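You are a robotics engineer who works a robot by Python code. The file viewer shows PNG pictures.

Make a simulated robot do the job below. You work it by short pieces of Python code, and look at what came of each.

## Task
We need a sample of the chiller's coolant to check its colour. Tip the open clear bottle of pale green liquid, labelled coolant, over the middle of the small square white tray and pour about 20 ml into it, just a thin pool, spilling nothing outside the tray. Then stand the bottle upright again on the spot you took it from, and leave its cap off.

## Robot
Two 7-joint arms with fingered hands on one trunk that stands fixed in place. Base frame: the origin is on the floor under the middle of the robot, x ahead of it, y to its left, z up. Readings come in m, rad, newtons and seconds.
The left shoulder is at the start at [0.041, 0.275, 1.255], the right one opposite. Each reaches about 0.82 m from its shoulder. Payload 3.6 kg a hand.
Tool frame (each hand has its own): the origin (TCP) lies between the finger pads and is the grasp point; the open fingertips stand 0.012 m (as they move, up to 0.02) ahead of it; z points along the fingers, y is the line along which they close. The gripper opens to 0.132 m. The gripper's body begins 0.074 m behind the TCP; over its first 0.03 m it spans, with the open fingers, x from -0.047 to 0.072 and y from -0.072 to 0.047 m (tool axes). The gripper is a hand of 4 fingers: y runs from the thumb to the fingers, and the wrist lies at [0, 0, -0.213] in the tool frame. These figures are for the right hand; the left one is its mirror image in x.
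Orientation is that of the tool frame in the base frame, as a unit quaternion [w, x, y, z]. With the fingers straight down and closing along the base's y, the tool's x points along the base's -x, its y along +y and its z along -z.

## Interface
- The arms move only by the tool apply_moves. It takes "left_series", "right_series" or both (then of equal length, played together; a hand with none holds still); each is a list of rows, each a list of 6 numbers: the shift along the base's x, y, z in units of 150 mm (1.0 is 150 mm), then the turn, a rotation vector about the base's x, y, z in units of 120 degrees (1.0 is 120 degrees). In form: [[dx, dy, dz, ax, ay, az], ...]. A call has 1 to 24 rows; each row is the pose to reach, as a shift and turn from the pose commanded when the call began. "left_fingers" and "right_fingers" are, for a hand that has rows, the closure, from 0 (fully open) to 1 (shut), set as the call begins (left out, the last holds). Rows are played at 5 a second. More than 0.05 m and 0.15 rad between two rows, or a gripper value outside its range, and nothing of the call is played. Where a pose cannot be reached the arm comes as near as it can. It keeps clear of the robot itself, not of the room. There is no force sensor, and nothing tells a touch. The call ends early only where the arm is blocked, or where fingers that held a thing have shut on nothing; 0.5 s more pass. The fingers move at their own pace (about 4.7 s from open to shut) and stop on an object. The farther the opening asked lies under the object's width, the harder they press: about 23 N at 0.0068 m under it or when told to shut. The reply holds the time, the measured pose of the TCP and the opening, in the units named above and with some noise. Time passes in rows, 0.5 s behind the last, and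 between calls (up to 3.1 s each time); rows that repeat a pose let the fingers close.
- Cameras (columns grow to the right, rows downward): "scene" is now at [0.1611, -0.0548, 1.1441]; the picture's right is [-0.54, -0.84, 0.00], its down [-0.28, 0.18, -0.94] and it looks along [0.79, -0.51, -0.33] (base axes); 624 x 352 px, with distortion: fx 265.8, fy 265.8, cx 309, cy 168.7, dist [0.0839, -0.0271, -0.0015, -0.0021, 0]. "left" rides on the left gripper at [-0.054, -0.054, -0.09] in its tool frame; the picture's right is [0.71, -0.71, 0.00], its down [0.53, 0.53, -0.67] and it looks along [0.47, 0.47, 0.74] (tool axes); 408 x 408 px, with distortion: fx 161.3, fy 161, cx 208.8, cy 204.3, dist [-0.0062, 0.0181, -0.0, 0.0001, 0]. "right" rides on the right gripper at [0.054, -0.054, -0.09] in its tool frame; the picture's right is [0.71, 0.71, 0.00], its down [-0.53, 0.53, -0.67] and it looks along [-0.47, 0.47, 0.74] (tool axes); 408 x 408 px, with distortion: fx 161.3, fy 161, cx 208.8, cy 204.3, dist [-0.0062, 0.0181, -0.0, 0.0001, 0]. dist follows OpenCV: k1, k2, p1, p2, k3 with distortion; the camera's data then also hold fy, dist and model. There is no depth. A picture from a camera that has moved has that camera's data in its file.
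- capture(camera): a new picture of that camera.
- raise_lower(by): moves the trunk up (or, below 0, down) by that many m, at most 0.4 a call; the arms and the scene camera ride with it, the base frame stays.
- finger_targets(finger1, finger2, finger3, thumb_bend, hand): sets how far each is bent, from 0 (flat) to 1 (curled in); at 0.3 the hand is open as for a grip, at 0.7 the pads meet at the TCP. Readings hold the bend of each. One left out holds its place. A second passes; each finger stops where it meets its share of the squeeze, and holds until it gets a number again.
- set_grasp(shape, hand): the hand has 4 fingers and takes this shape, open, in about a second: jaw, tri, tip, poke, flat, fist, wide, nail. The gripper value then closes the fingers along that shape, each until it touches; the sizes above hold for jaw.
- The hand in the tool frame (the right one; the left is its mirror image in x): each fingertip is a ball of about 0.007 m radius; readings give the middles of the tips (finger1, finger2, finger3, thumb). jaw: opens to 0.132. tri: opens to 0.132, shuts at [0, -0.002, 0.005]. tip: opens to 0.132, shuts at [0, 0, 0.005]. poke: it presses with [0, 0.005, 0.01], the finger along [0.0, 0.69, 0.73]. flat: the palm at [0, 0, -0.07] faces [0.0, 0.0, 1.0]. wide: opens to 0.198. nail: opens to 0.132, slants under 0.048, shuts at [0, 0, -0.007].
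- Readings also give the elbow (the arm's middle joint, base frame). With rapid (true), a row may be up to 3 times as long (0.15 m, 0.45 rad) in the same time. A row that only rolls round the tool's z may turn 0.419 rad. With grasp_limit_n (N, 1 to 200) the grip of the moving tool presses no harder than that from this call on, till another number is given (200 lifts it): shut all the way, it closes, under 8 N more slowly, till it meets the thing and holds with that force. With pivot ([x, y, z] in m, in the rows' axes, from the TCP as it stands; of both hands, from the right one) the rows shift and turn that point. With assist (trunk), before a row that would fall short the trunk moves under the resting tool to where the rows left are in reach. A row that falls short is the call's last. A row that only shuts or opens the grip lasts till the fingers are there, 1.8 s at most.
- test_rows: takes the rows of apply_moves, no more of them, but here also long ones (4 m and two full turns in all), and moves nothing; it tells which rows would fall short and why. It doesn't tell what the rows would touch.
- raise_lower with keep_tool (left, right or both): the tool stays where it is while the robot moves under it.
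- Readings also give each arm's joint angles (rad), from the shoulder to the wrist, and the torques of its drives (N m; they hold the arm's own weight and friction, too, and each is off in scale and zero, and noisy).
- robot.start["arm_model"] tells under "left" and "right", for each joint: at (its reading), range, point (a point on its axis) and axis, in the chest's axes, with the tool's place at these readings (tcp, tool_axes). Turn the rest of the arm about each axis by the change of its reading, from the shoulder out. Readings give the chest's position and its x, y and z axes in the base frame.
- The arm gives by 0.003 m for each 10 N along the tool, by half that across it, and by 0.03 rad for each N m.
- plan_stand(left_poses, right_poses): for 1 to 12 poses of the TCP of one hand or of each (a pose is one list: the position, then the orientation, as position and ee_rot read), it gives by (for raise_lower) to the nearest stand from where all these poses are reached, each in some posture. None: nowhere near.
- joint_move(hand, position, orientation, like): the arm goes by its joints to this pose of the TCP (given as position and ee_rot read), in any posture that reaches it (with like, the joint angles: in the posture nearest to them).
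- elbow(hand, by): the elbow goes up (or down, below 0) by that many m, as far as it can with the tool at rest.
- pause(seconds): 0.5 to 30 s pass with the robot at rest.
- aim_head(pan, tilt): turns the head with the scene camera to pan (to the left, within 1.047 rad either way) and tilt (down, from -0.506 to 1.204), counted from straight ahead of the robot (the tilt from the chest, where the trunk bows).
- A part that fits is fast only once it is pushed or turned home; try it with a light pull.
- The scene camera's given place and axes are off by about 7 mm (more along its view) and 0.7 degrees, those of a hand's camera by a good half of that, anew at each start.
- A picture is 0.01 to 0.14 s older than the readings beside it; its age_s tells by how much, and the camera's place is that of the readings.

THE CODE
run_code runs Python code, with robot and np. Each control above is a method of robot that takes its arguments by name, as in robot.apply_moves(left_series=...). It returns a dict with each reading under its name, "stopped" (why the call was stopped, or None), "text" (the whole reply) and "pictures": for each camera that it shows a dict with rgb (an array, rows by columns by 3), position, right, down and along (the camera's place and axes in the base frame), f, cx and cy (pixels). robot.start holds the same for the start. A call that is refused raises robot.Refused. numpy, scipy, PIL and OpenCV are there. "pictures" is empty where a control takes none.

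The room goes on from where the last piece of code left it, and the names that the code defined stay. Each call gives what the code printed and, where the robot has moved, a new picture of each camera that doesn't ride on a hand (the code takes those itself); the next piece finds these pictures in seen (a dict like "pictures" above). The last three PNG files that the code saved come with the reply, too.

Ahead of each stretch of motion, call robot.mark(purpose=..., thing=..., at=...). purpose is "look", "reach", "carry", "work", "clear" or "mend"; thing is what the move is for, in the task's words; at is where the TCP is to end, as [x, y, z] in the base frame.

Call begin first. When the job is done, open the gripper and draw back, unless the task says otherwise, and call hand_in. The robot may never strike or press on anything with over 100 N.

Request:
begin()

```text
The code runs in /workdir/runs/start0.
clock: 0.0
left_position: [0.4198, -0.0123, 1.1729]
left_ee_rot: [0.0, 0.0, 1.0, 0.0]
left_gripper_width: 0.1321
left_shape: jaw
left_bend: [0.3, 0.3, 0.3, 0.3]
left_fingertips: [[-0.0735, 0.0, 0.0053], [0.0, 0.0732, 0.0053], [0.0728, 0.0009, 0.0061], [-0.0001, -0.0731, 0.0051]]
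left_joint angles: [1.861, 0.449, -1.243, 1.428, -1.271, 1.67, -0.18]
left_joint torques: [15.8, 8.03, 3.0, -0.93, 0.16, -0.29, 0.09]
left_elbow: [0.3371, 0.2622, 1.3528]
right_position: [0.3532, -0.3815, 1.1785]
right_ee_rot: [-0.001, 0.0, 1.0, 0.0]
right_gripper_width: 0.1318
right_shape: jaw
right_bend: [0.3, 0.3, 0.3, 0.3]
right_fingertips: [[0.0719, 0.0002, 0.0046], [-0.0005, 0.0717, 0.0055], [-0.0717, 0.001, 0.0053], [-0.0002, -0.0732, 0.0054]]
right_joint angles: [1.052, 1.52, -0.522, 2.042, -1.246, 1.918, 2.433]
right_joint torques: [8.38, 6.19, 5.23, -1.22, -0.11, -0.01, 0.23]
right_elbow: [0.1584, -0.5647, 1.2873]
trunk travel left (down, up): [-0.506, 0.17]
chest position: [0.003, 0.0003, 1.2289]
chest axes: [[1.0, 0.0, -0.01], [0.0, 1.0, 0.0001], [0.01, -0.0001, 1.0]]
head pan, tilt: [-0.572, 0.337]
at 0 s; pictures: scene
```

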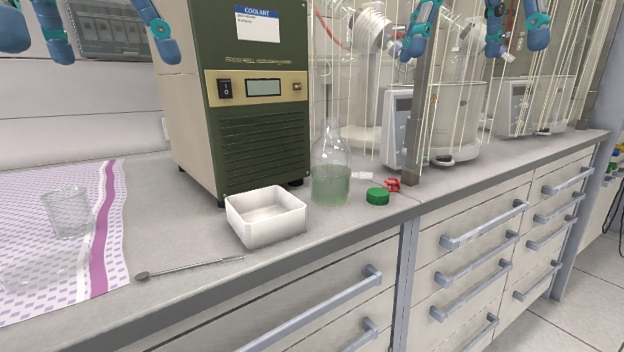

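```python
from PIL import Image
import cv2, json
print(robot.start.keys())
print(robot.start['arm_model'])
P={}
for c in ['scene','left','right']:
    r=robot.capture(camera=c)
    p=r['pictures'][c]; P[c]=p
    print(c,{k:v for k,v in p.items() if k!='rgb'})
    im=Image.fromarray(p['rgb']); im.resize((im.width*3 if c=='scene' else im.width*2+200, im.height*3 if c=='scene' else im.height*2+200),Image.LANCZOS).save(c+'0.png')
```

```text
dict_keys(['stopped', 'text', 'clock', 'left_position', 'left_ee_rot', 'left_gripper_width', 'left_shape', 'left_bend', 'left_fingertips', 'left_joint angles', 'left_joint torques', 'left_elbow', 'right_position', 'right_ee_rot', 'right_gripper_width', 'right_shape', 'right_bend', 'right_fingertips', 'right_joint angles', 'right_joint torques', 'right_elbow', 'trunk travel left (down, up)', 'chest position', 'chest axes', 'head pan, tilt', 'pictures', 'arm_model'])
{'left': {'at': [1.86017, 0.4489, -1.24267, 1.42733, -1.27112, 1.67011, -0.17977], 'range': [[-1.15192, 2.96706], [-0.40143, 2.56563], [-2.56563, 2.56563], [0.03491, 2.51327], [-2.86234, 2.86234], [-2.00713, 2.00713], [-3.00197, 3.00197]], 'point': [[0.019, 0.2146, 0.0015], [0.0382, 0.275, 0.0262], [0.1269, 0.2805, 0.0556], [0.3351, 0.2642, 0.1259], [0.3786, 0.1798, 0.144], [0.4134, -0.0119, 0.1638], [0.414, -0.0119, 0.1088]], 'axis': [[0.0002, -0.9554, -0.2955], [-0.286, -0.2832, 0.9154], [-0.9476, -0.0584, -0.3141], [0.3167, -0.0404, -0.9477], [-0.1777, 0.9789, -0.1011], [0.9837, 0.1795, 0.0095], [-0.0097, 0.0002, 1.0]], 'slides': [False, False, False, False, False, False, False], 'tcp': [0.4155, -0.012, -0.0491], 'tool_axes': [[-1.0, -0.0006, -0.0097], [-0.0006, 1.0, -0.0002], [0.0097, -0.0002, -1.0]]}, 'right': {'at': [1.05296, 1.52001, -0.5222, 2.04256, -1.24651, 1.91812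, 2.43247], 'range': [[-1.15192, 2.96706], [-0.40143, 2.56563], [-2.56563, 2.56563], [0.03491, 2.51327], [-2.86234, 2.86234], [-2.00713, 2.00713], [-3.00197, 3.00197]], 'point': [[0.019, -0.2145, 0.0015], [0.0364, -0.2795, 0.0112], [0.0644, -0.3682, 0.022], [0.1539, -0.5659, 0.0603], [0.2289, -0.5205, 0.1011], [0.3481, -0.3807, 0.169], [0.3486, -0.3808, 0.114]], 'axis': [[-0.0002, -0.9553, 0.2956], [-0.4944, -0.2568, -0.8304], [0.2985, -0.9474, 0.1153], [-0.461, -0.0373, 0.8866], [0.6088, 0.7136, 0.3465], [-0.7589, 0.6512, -0.0078], [0.0102, -0.0001, -1.0]], 'slides': [False, False, False, False, False, False, False], 'tcp': [0.3502, -0.3808, -0.0439], 'tool_axes': [[-1.0, 0.0, -0.0102], [0.0, 1.0, -0.0001], [0.0102, -0.0001, -1.0]]}}
scene {'position': array([ 0.1611, -0.0548,  1.1441]), 'right': array([-5.420e-01, -8.404e-01,  4.000e-04]), 'down': array([-0.2791,  0.1795, -0.9433]), 'along': array([ 0.7927, -0.5114, -0.3318]), 'f': 265.8, 'cx': 309.0, 'cy': 168.7, 'fy': 265.8, 'dist': array([ 0.0839, -0.0271, -0.0015, -0.0021,  0.    ]), 'model': 'radial', 'age_s': 0.08}
left {'position': array([ 0.4732, -0.0675,  1.2638]), 'right': array([-7.053e-01, -7.089e-01,  4.000e-04]), 'down': array([-0.5264,  0.5241,  0.6695]), 'along': array([-0.4748,  0.472 , -0.7428]), 'f': 161.3, 'cx': 208.8, 'cy': 204.3, 'fy': 161.0, 'dist': array([-0.0062,  0.0181, -0.    ,  0.0001,  0.    ]), 'model': 'radial', 'age_s': 0.079}
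right {'position': array([ 0.2999, -0.4359,  1.2699]), 'right': array([-7.075e-01,  7.067e-01,  2.000e-04]), 'down': array([0.5267, 0.527 , 0.667 ]), 'along': array([ 0.4713,  0.472 , -0.745 ]), 'f': 161.3, 'cx': 208.8, 'cy': 204.3, 'fy': 161.0, 'dist': array([-0.0062,  0.0181, -0.    ,  0.0001,  0.    ]), 'model': 'radial', 'age_s': 0.087}
at 0 s; pictures: scene0.png, left0.png, right0.png
```

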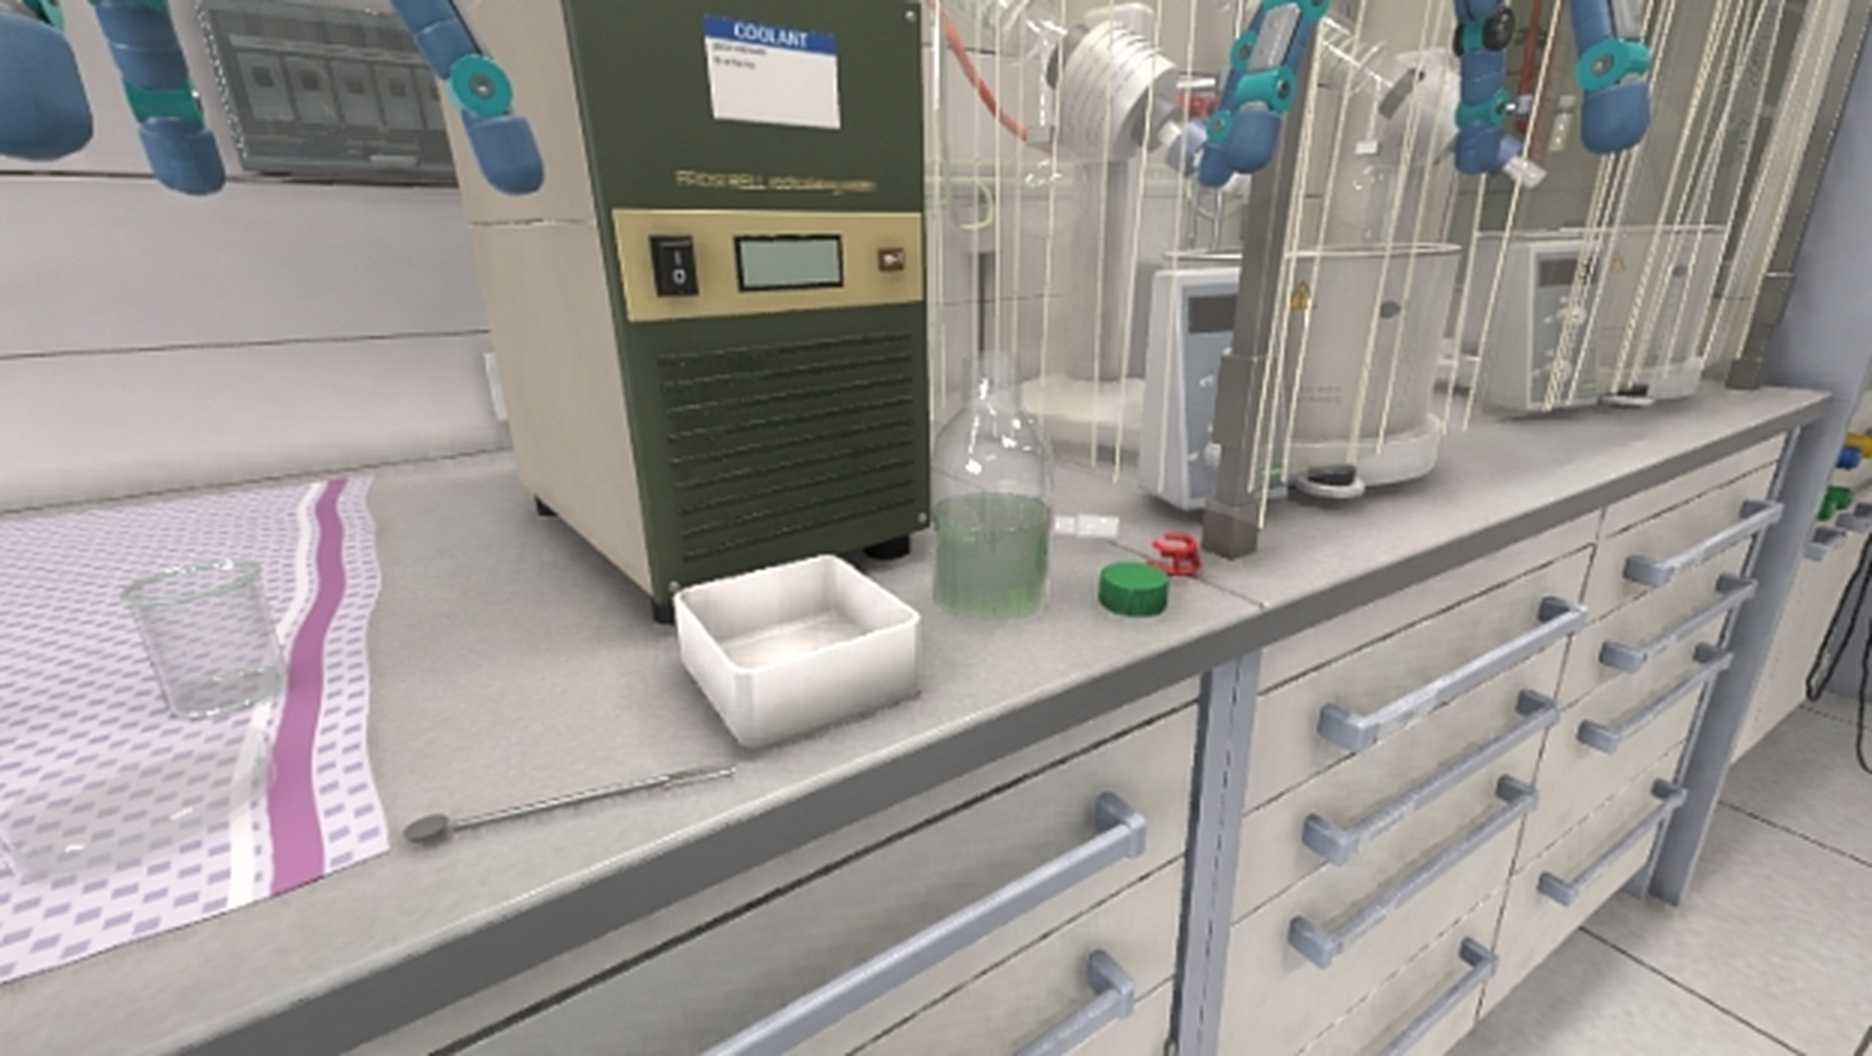

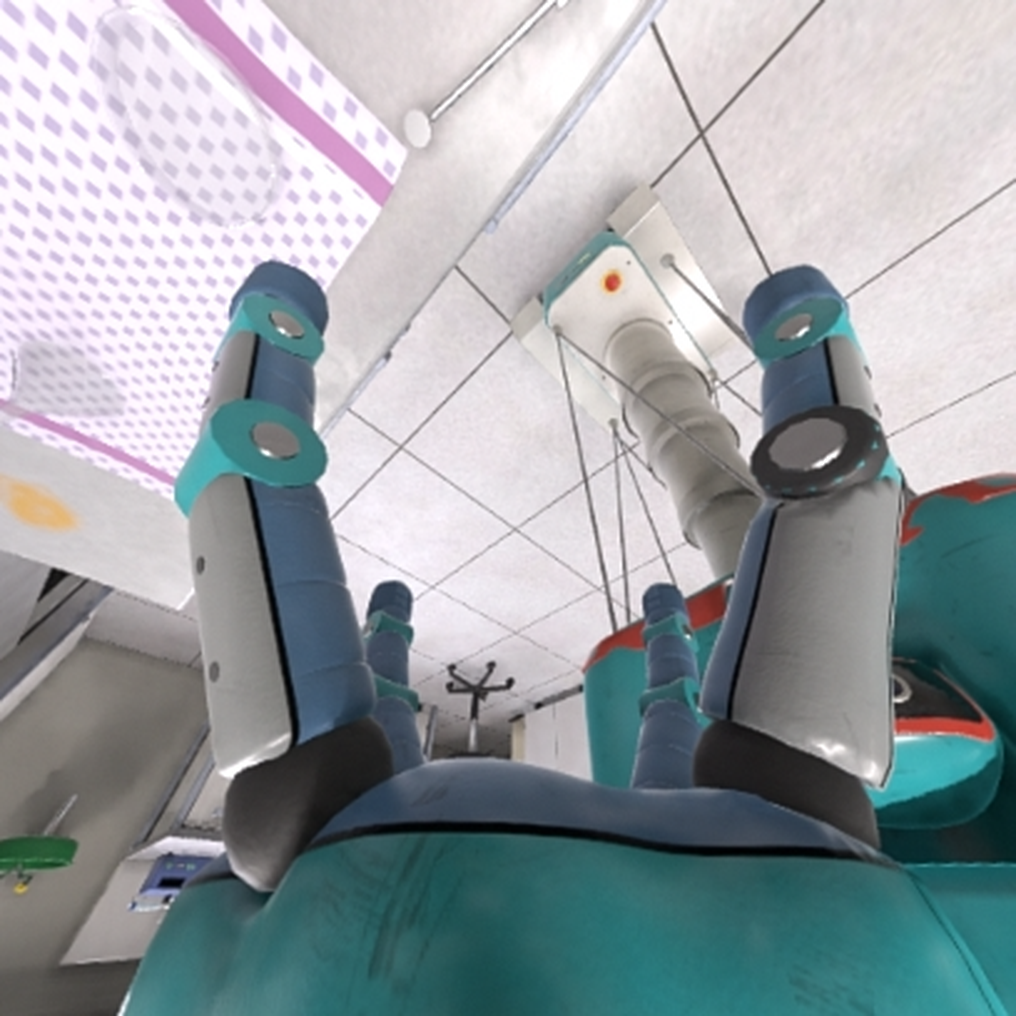

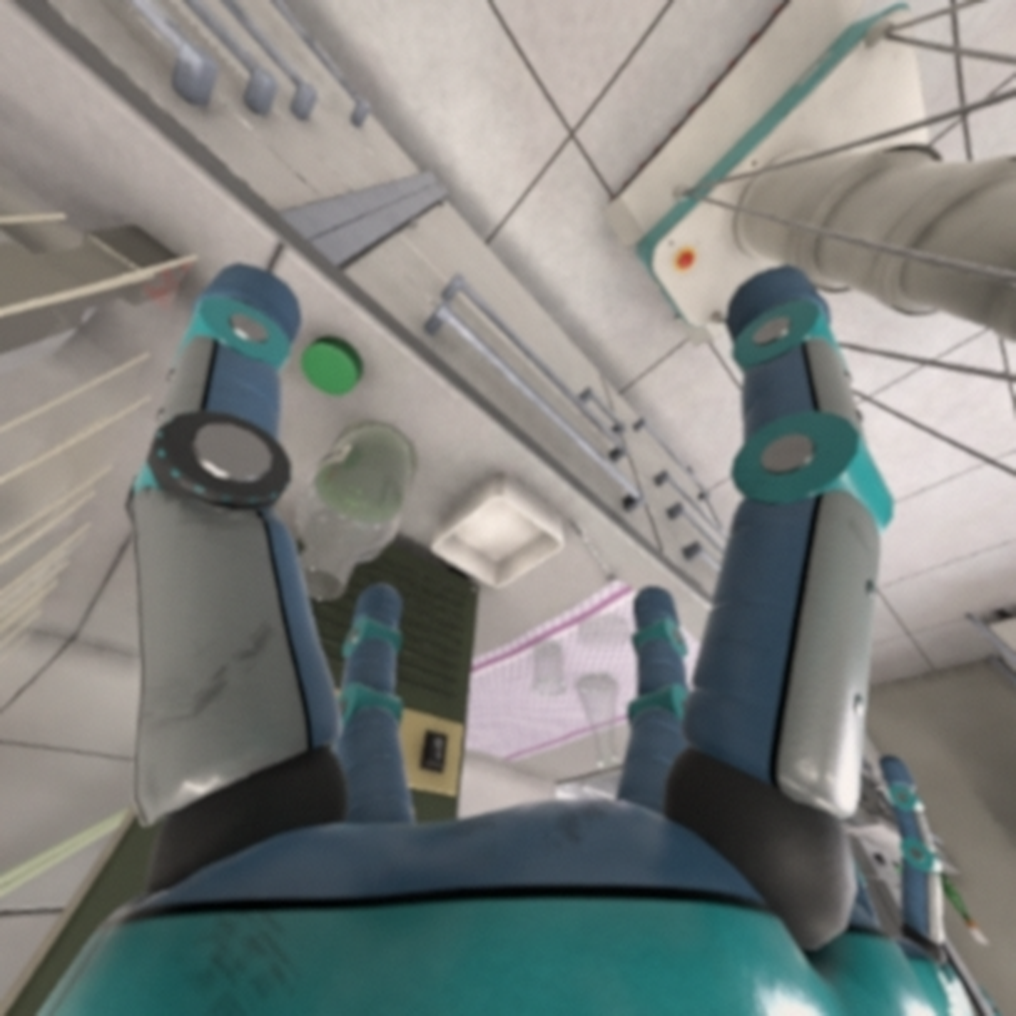

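```python
from PIL import ImageDraw
def K(p): return np.array([[p['f'],0,p['cx']],[0,p.get('fy',p['f']),p['cy']],[0,0,1.]])
def Rm(p): return np.stack([p['right'],p['down'],p['along']],1)
def ray(p,u,v):
    x=cv2.undistortPoints(np.array([[[u,v]]],float),K(p),np.array(p['dist'],float))[0,0]
    d=Rm(p)@np.array([x[0],x[1],1]); return d/np.linalg.norm(d)
def proj(p,X):
    X=np.atleast_2d(np.array(X,float)); Xc=(X-p['position'])@np.linalg.inv(Rm(p)).T
    uv,_=cv2.projectPoints(Xc,np.zeros(3),np.zeros(3),K(p),np.array(p['dist'],float)); return uv[:,0]
def onz(p,u,v,z):
    d=ray(p,u,v); return p['position']+d*(z-p['position'][2])/d[2]
def tri(obs):
    A=np.zeros((3,3));b=np.zeros(3)
    for p,u,v in obs:
        d=ray(p,u,v);M=np.eye(3)-np.outer(d,d);A+=M;b+=M@p['position']
    X=np.linalg.solve(A,b)
    return X,[np.round(proj(p,X)[0]-[u,v],1) for p,u,v in obs]
def crop(p,box,s,name,pts=None,grid=10,lines=None,enh=False):
    x0,y0,x1,y1=box
    a=p['rgb'][y0:y1,x0:x1].astype(float)
    if enh:
        lo,hi=np.percentile(a,1),np.percentile(a,99.5); a=np.clip((a-lo)/(hi-lo),0,1)*255
    im=Image.fromarray(a.round().astype(np.uint8)).resize(((x1-x0)*s,(y1-y0)*s),Image.BICUBIC)
    d=ImageDraw.Draw(im)
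    f=lambda u,v:((u-x0+.5)*s,(v-y0+.5)*s)
    if grid:
        for u in range((x0+grid-1)//grid*grid,x1,grid):
            d.line([f(u,y0-.5),(f(u,y0)[0],8)],fill='yellow'); d.text((f(u,y0)[0]+2,8),str(u),fill='red')
            for v in range((y0+grid-1)//grid*grid,y1,grid):
                x,y=f(u,v); d.ellipse([x-1,y-1,x+1,y+1],fill='blue')
        for v in range((y0+grid-1)//grid*grid,y1,grid):
            d.line([(0,f(x0,v)[1]),(8,f(x0,v)[1])],fill='yellow'); d.text((10,f(x0,v)[1]-5),str(v),fill='red')
    if pts is not None:
        for u,v in pts:
            x,y=f(u,v); d.ellipse([x-1.5,y-1.5,x+1.5,y+1.5],fill='red')
    if lines is not None:
        for L in lines: d.line([f(*q) for q in L],fill='red')
    im.save(name)
def avg(c,n=8):
    ps=[robot.capture(camera=c)['pictures'][c] for _ in range(n)]
    p=dict(ps[-1]); p['rgb']=np.mean([q['rgb'].astype(float) for q in ps],0)
    for k in ['position','right','down','along']: p[k]=np.mean([q[k] for q in ps],0)
    return p
S0=avg('scene');R0=avg('right');L0=avg('left')
crop(S0,(295,105,415,215),9,'a.png')
crop(S0,(210,170,320,260),10,'b.png')
crop(R0,(100,120,240,250),8,'c.png')
print(robot.capture(camera='scene')['text'])
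```

```text
taken
at 0 s; pictures: a.png, b.png, c.png
```

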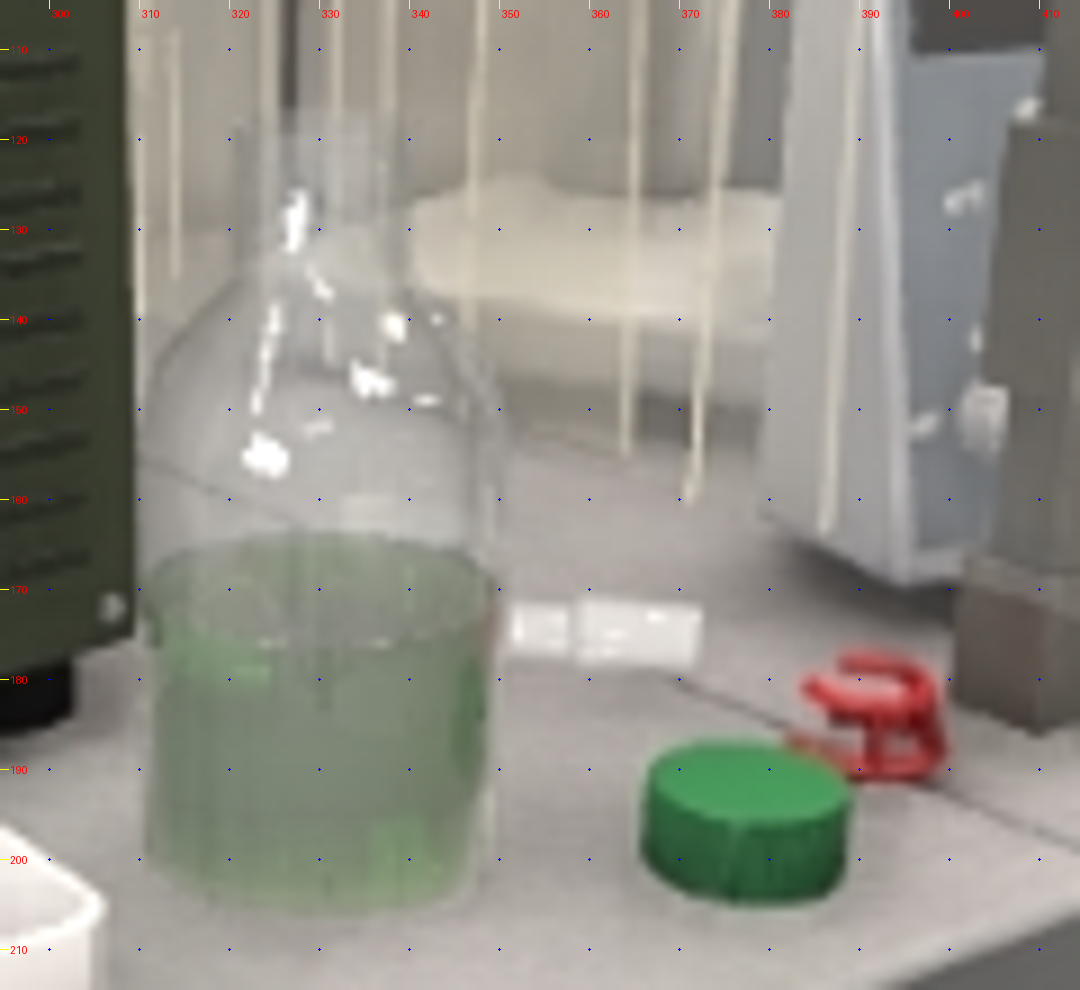

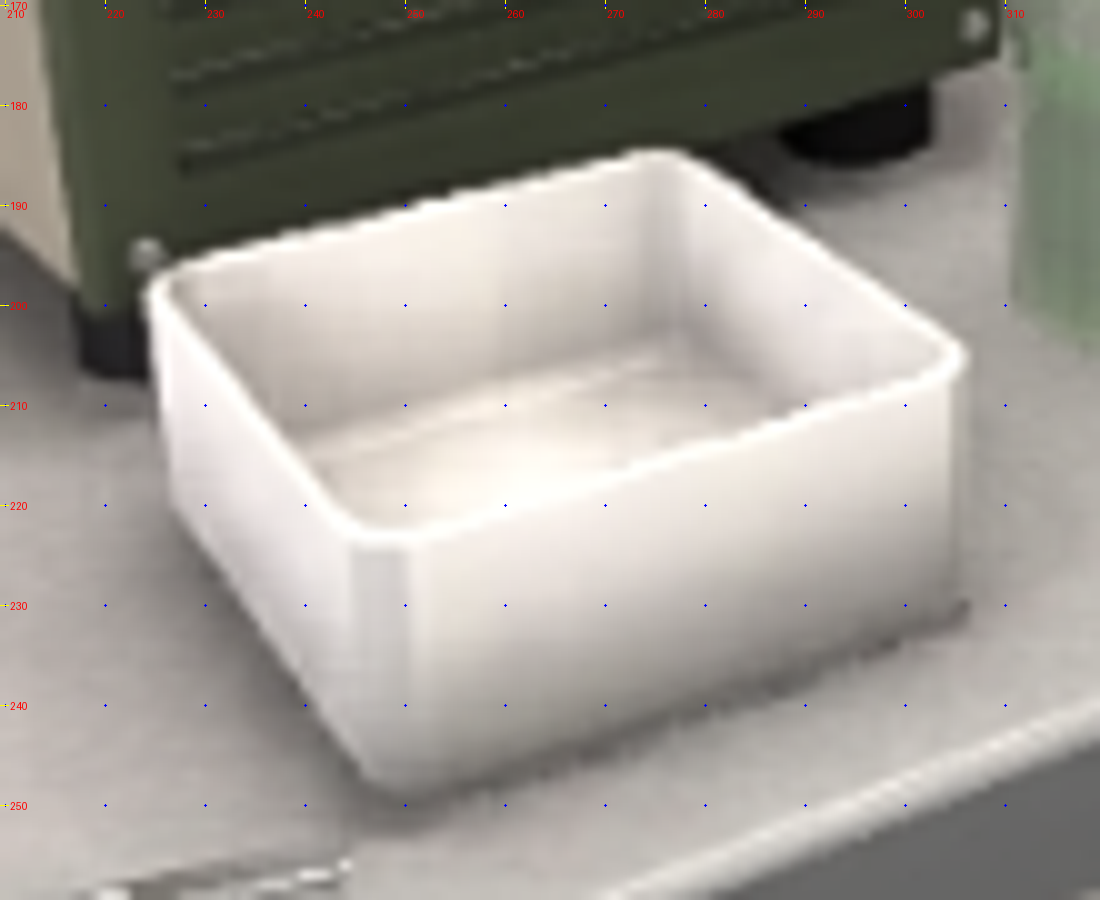

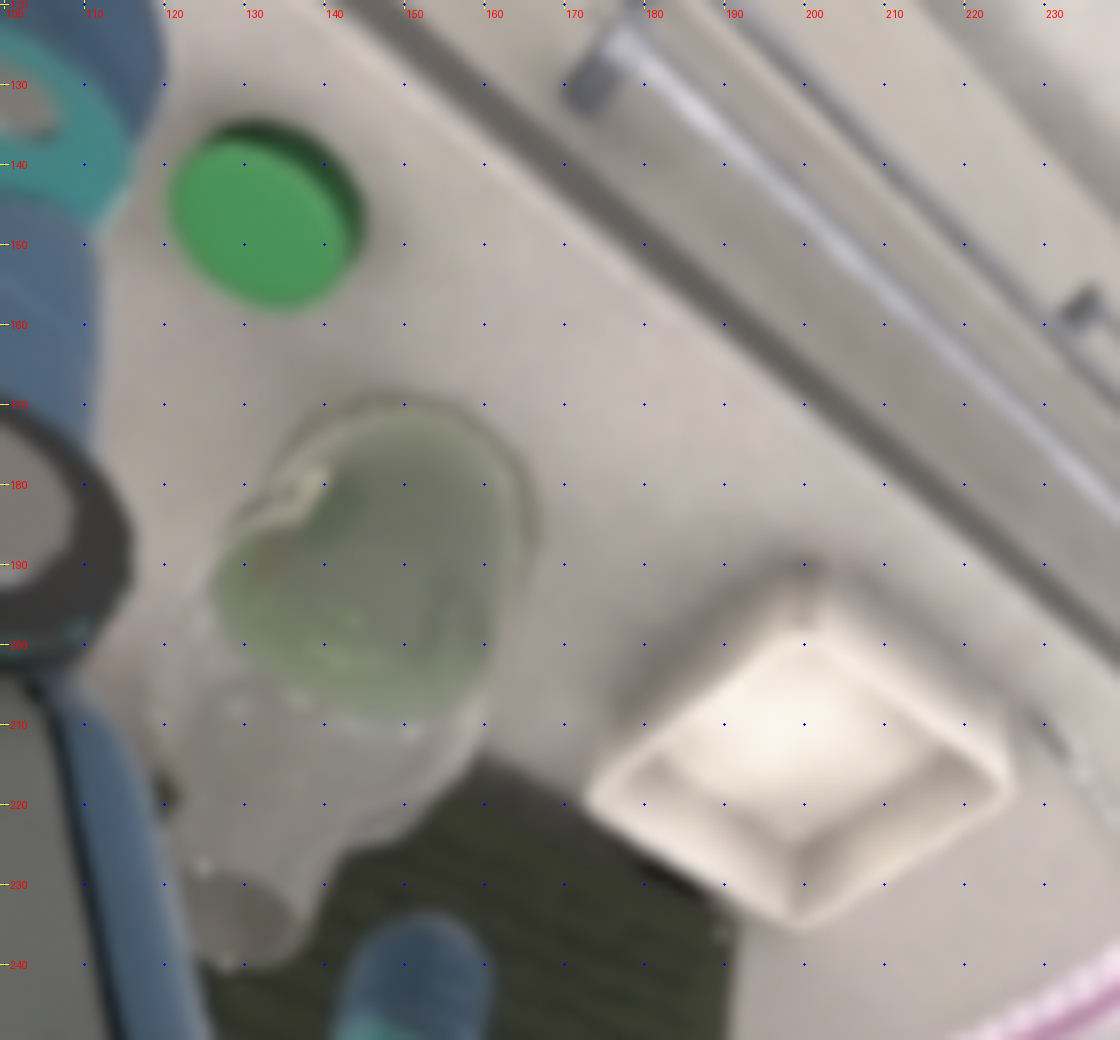

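```python
np.set_printoptions(precision=4,suppress=True)
m={'cap':((377.7,191.2),(132,147.7)),'nr':((305.5,205),(200.5,197.8)),'nl':((247,223),(225.3,218)),'fl':((224.7,198),(199.5,234.7)),'fr':((276,185),(173.2,219.5)),'mouth':((330,118),(129,234.5)),'liq':((330,170),(143,194)),
'screw':((224,195),(189.7,236)),'switch':((224.5,88),(174,301.5)),'spat':((244,256),(229,209))}
for k,(a,b) in m.items(): print(k,tri([(S0,*a),(R0,*b)]))
print('spoon',tri([(S0,141.5,275.7),(L0,167.5,51.3)]))
crop(S0,(290,0,480,230),5,'a.png',grid=20)
crop(R0,(0,60,200,330),4,'c.png',grid=20)
crop(S0,(300,105,360,215),10,'b.png',enh=True)
```

```text
cap (array([ 0.5211, -0.4559,  0.9137]), [array([-1.9, -1.4]), array([ 0.3, -2.2])])
nr (array([ 0.5013, -0.2637,  0.9429]), [array([-1.9, -1.9]), array([ 0.3, -1.7])])
nl (array([ 0.504 , -0.1626,  0.9428]), [array([-2.9, -3.4]), array([ 0.2, -2.3])])
fl (array([ 0.6155, -0.1619,  0.9402]), [array([-2.8, -3.6]), array([ 0.2, -2.5])])
fr (array([ 0.6181, -0.2649,  0.9401]), [array([-2.3, -2.8]), array([ 0.3, -2.5])])
mouth (array([ 0.5825, -0.3702,  1.0709]), [array([-2.2, -3.3]), array([ 0.6, -4.1])])
liq (array([ 0.5845, -0.3782,  0.9569]), [array([-1.1, -1.1]), array([ 0.2, -1.3])])
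screw (array([ 0.6553, -0.1708,  0.9286]), [array([-2.6, -3.5]), array([ 0.2, -2.5])])
switch (array([ 0.6585, -0.1953,  1.1295]), [array([-2.7, -5.8]), array([-0.1, -4.9])])
spat (array([ 0.4945, -0.1498,  0.899 ]), [array([-4. , -4.6]), array([ 0.5, -2.8])])
spoon (array([ 0.527 , -0.0274,  0.892 ]), [array([-2.7,  0.7]), array([ 1.1, -1.7])])
at 0 s; pictures: a.png, c.png, b.png
```

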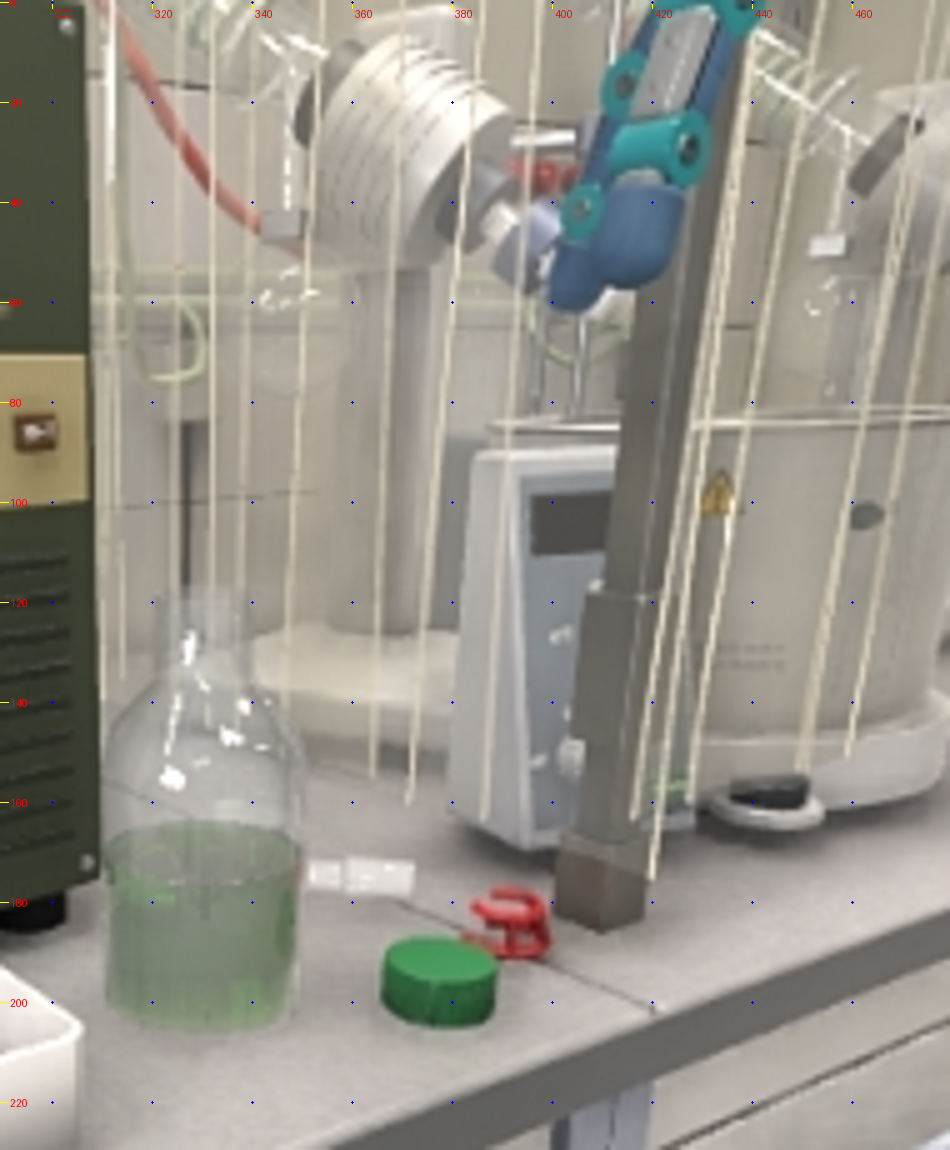

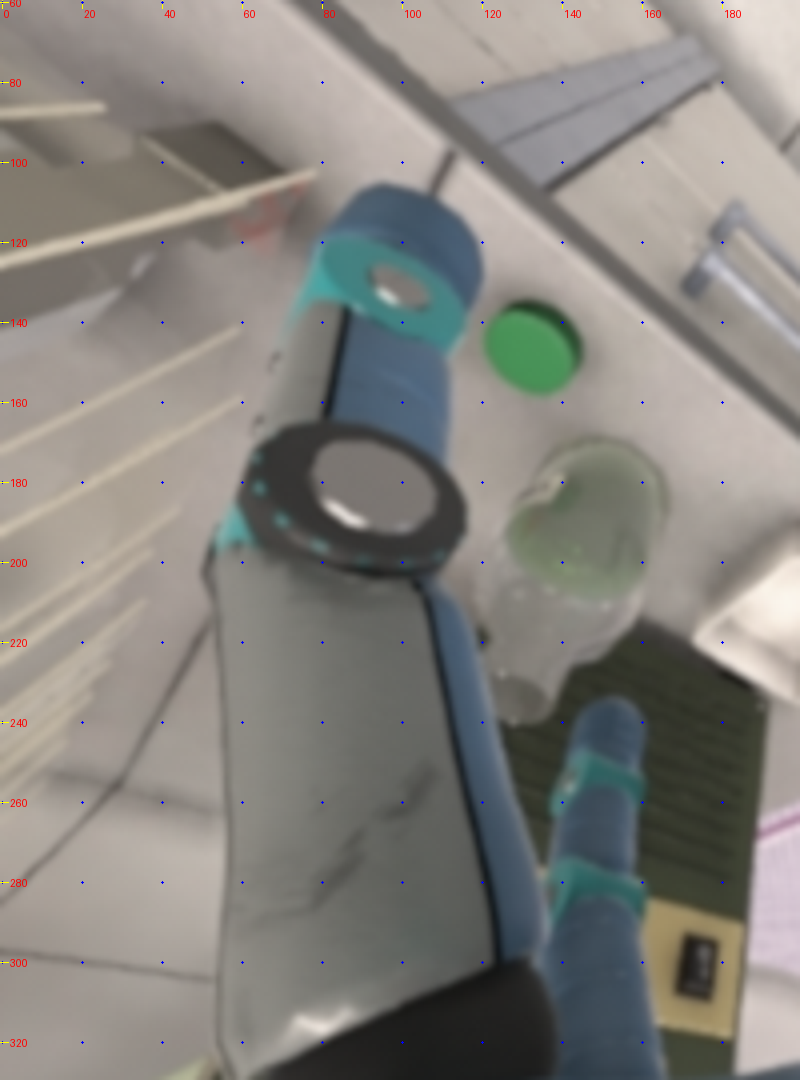

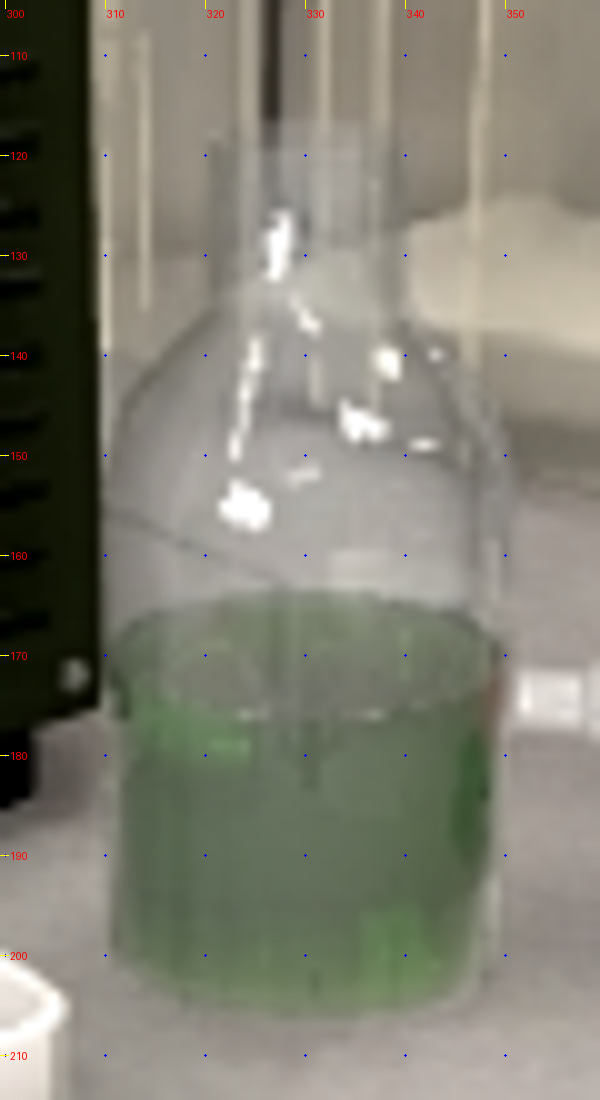

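```python
from scipy.spatial.transform import Rotation as Rot
def q2R(q): return Rot.from_quat([q[1],q[2],q[3],q[0]]).as_matrix()
def R2q(R):
    q=Rot.from_matrix(R).as_quat(); return [float(q[3]),float(q[0]),float(q[1]),float(q[2])]
crop(L0,(60,95,200,365),5,'a.png',grid=10)
crop(S0,(385,0,565,75),8,'b.png',grid=10)
crop(S0,(0,0,190,75),8,'c.png',grid=10)
st=robot.start
for h in ['left','right']:
    R=q2R(st[h+'_ee_rot']); T=np.array(st[h+'_position'])+np.array(st[h+'_fingertips'])@R.T
    print(h,T,proj(S0,T),proj(L0 if h=='left' else R0,T))
```

```text
left [[ 0.4933 -0.0123  1.1676]
 [ 0.4198  0.0609  1.1676]
 [ 0.347  -0.0114  1.1668]
 [ 0.4199 -0.0854  1.1678]] [[  47.4835   38.5798]
 [-148.0405   26.311 ]
 [ -24.0197    9.5115]
 [ 160.1052   38.6555]] [[110.6699 119.7266]
 [154.1232 235.9836]
 [258.8677 235.6729]
 [300.9864 120.8083]]
right [[ 0.2813 -0.3813  1.174 ]
 [ 0.3537 -0.3098  1.173 ]
 [ 0.4249 -0.3805  1.1731]
 [ 0.3534 -0.4547  1.1731]] [[540.4096  34.8917]
 [418.5669  41.9433]
 [406.0178  50.088 ]
 [493.3809  46.6952]] [[303.4552 122.1921]
 [261.2009 235.1855]
 [158.2574 235.4338]
 [115.2776 119.7791]]
at 0 s; pictures: a.png, b.png, c.png
```

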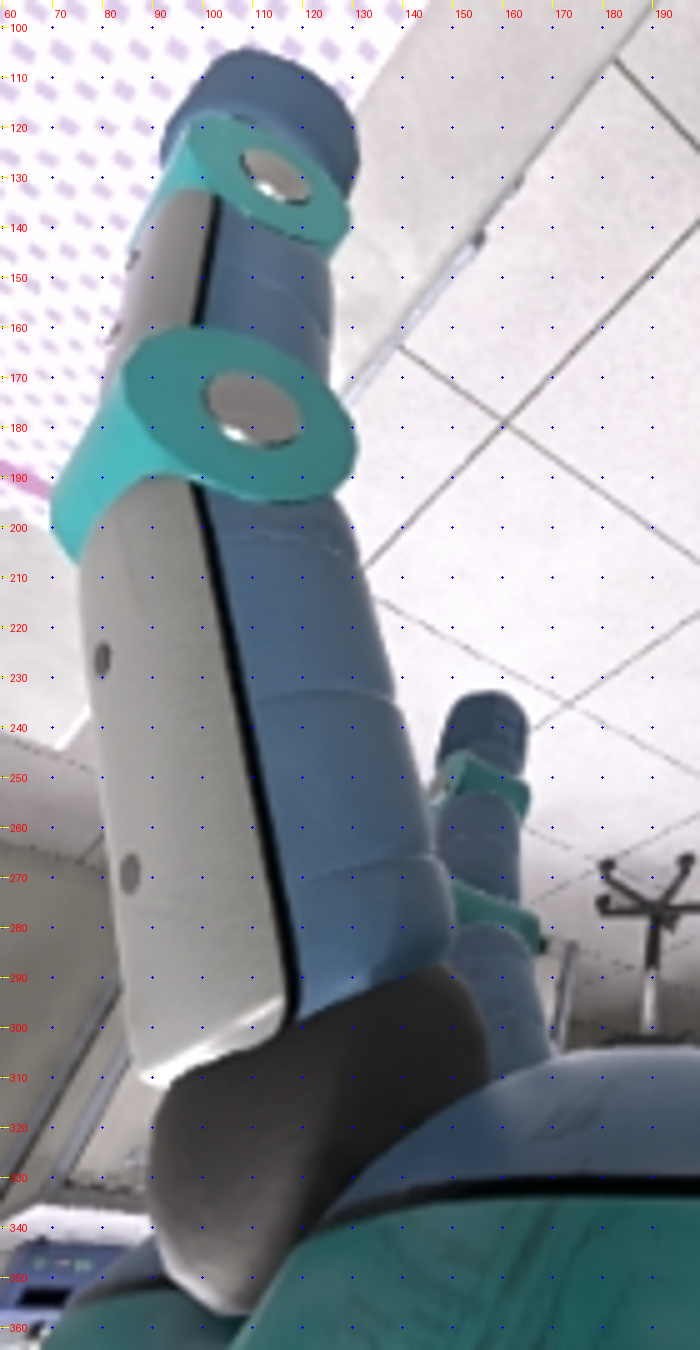

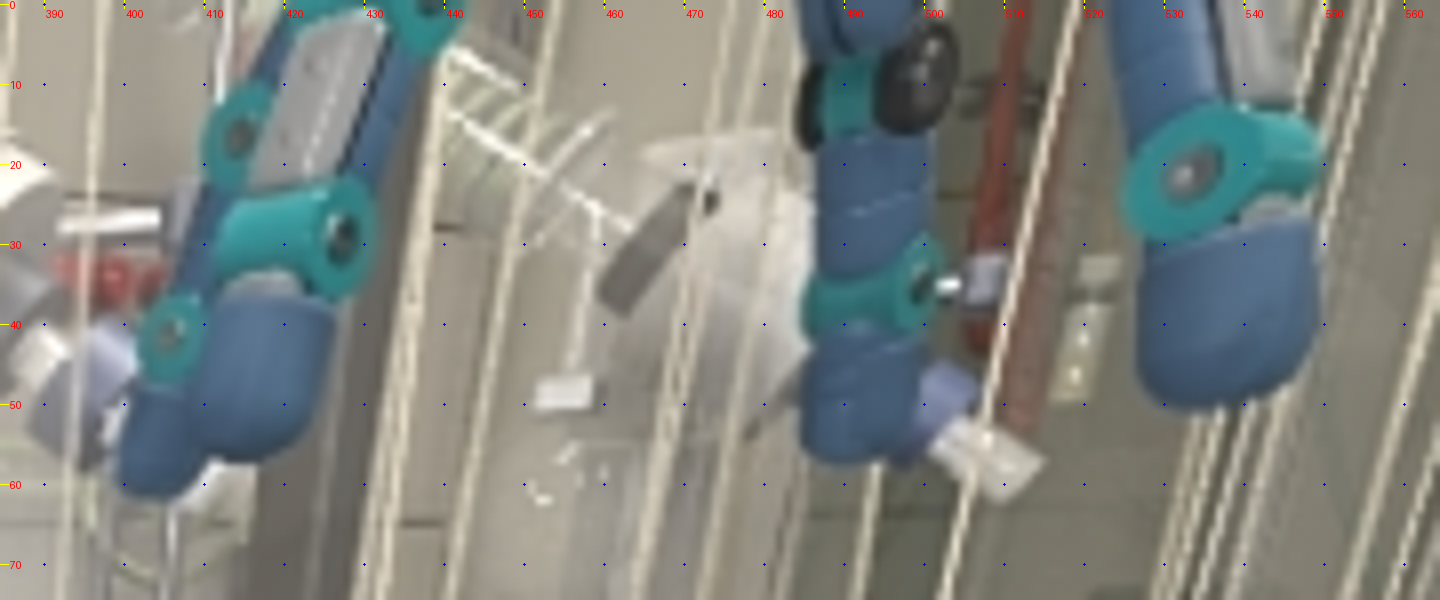

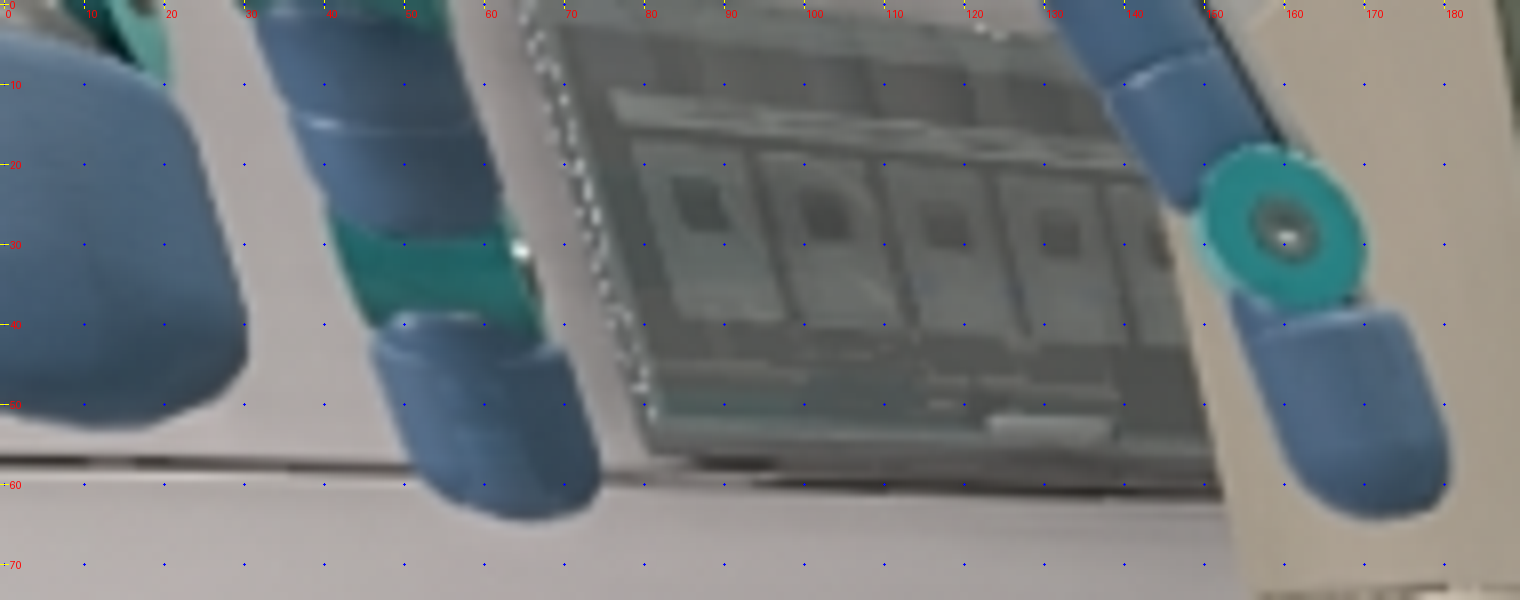

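```python
from scipy.optimize import least_squares
def corr(p,c):
    q=dict(p); R=Rm(p); U,_,Vt=np.linalg.svd(R); R=U@Vt
    q['position']=p['position']+R@c[:3]; R2=R@Rot.from_rotvec(c[3:6]).as_matrix()
    q['right'],q['down'],q['along']=R2.T; return q
TL=np.array(st['left_position'])+np.array(st['left_fingertips'])@q2R(st['left_ee_rot']).T
TR=np.array(st['right_position'])+np.array(st['right_fingertips'])@q2R(st['right_ee_rot']).T
known=[(TL[3],(170.5,54.5)),(TL[0],(62.5,54.5)),(TR[0],(537.5,40.5)),(TR[1],(416.5,49)),(TR[2],(404.5,56.5)),(TR[3],(491.7,51))]
knownR=[(TR[2],(152.3,242.5)),(TR[1],(262.5,243.5))]
crop(R0,(130,220,290,300),8,'a.png',pts=proj(R0,TR))
crop(R0,(70,95,345,205),5,'b.png',pts=proj(R0,TR))
crop(L0,(130,220,290,300),8,'c.png',pts=proj(L0,TL))
keys=list(m)
def res(x):
    S=corr(S0,x[:6]);R=corr(R0,x[6:12]); r=[x[:3]/[.005,.005,.009],x[3:6]/.009,x[6:9]/.003,x[9:12]/.006]
    for X,uv in known: r.append((proj(S,X)[0]-uv)/1.2)
    for i,k in enumerate(keys):
        X=x[12+3*i:15+3*i]; r.append((proj(S,X)[0]-m[k][0])/.8); r.append((proj(R,X)[0]-m[k][1])/.8)
    return np.concatenate(r)
x0=np.r_[np.zeros(12),np.concatenate([tri([(S0,*m[k][0]),(R0,*m[k][1])])[0] for k in keys])]
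s=least_squares(res,x0,x_scale=0.01); print(s.x[:12]); print(np.round(s.fun,1))
for i,k in enumerate(keys): print(k,s.x[12+3*i:15+3*i])
print(proj(corr(R0,s.x[6:12]),TR))
```

```text
[-0.0019 -0.0039 -0.008   0.0066 -0.0084  0.0157 -0.0014 -0.0018  0.003
  0.0036 -0.0008 -0.0004]
[-0.4 -0.8 -0.9  0.7 -0.9  1.7 -0.5 -0.6  1.   0.6 -0.1 -0.1 -0.4 -0.7
 -0.   0.3 -1.   0.5  0.9  0.5  1.  -0.6 -0.1  0.2 -0.1 -0.1  0.  -0.2
  0.5  0.5 -0.2  1.   0.1  0.1 -0.   0.2  0.1  0.1 -0.   0.2  0.   0.
 -0.   0.1 -0.6 -0.8  0.  -1.   1.   1.  -0.2  1.6  0.1  0.1 -0.   0.2
 -0.2 -0.6 -0.1 -0.8 -0.5 -0.5  0.2 -1.4]
cap [ 0.5235 -0.4555  0.9151]
nr [ 0.5058 -0.263   0.9436]
nl [ 0.5096 -0.1604  0.9422]
fl [ 0.6216 -0.159   0.9408]
fr [ 0.6228 -0.2635  0.9412]
mouth [ 0.5833 -0.3698  1.074 ]
liq [ 0.5872 -0.3774  0.9592]
screw [ 0.6616 -0.1679  0.9294]
switch [ 0.6611 -0.1937  1.1328]
spat [ 0.5001 -0.1475  0.8956]
[[309.4374 123.3272]
 [263.8037 238.2613]
 [158.7818 238.4545]
 [114.9664 120.8954]]
at 0 s; pictures: a.png, b.png, c.png
```

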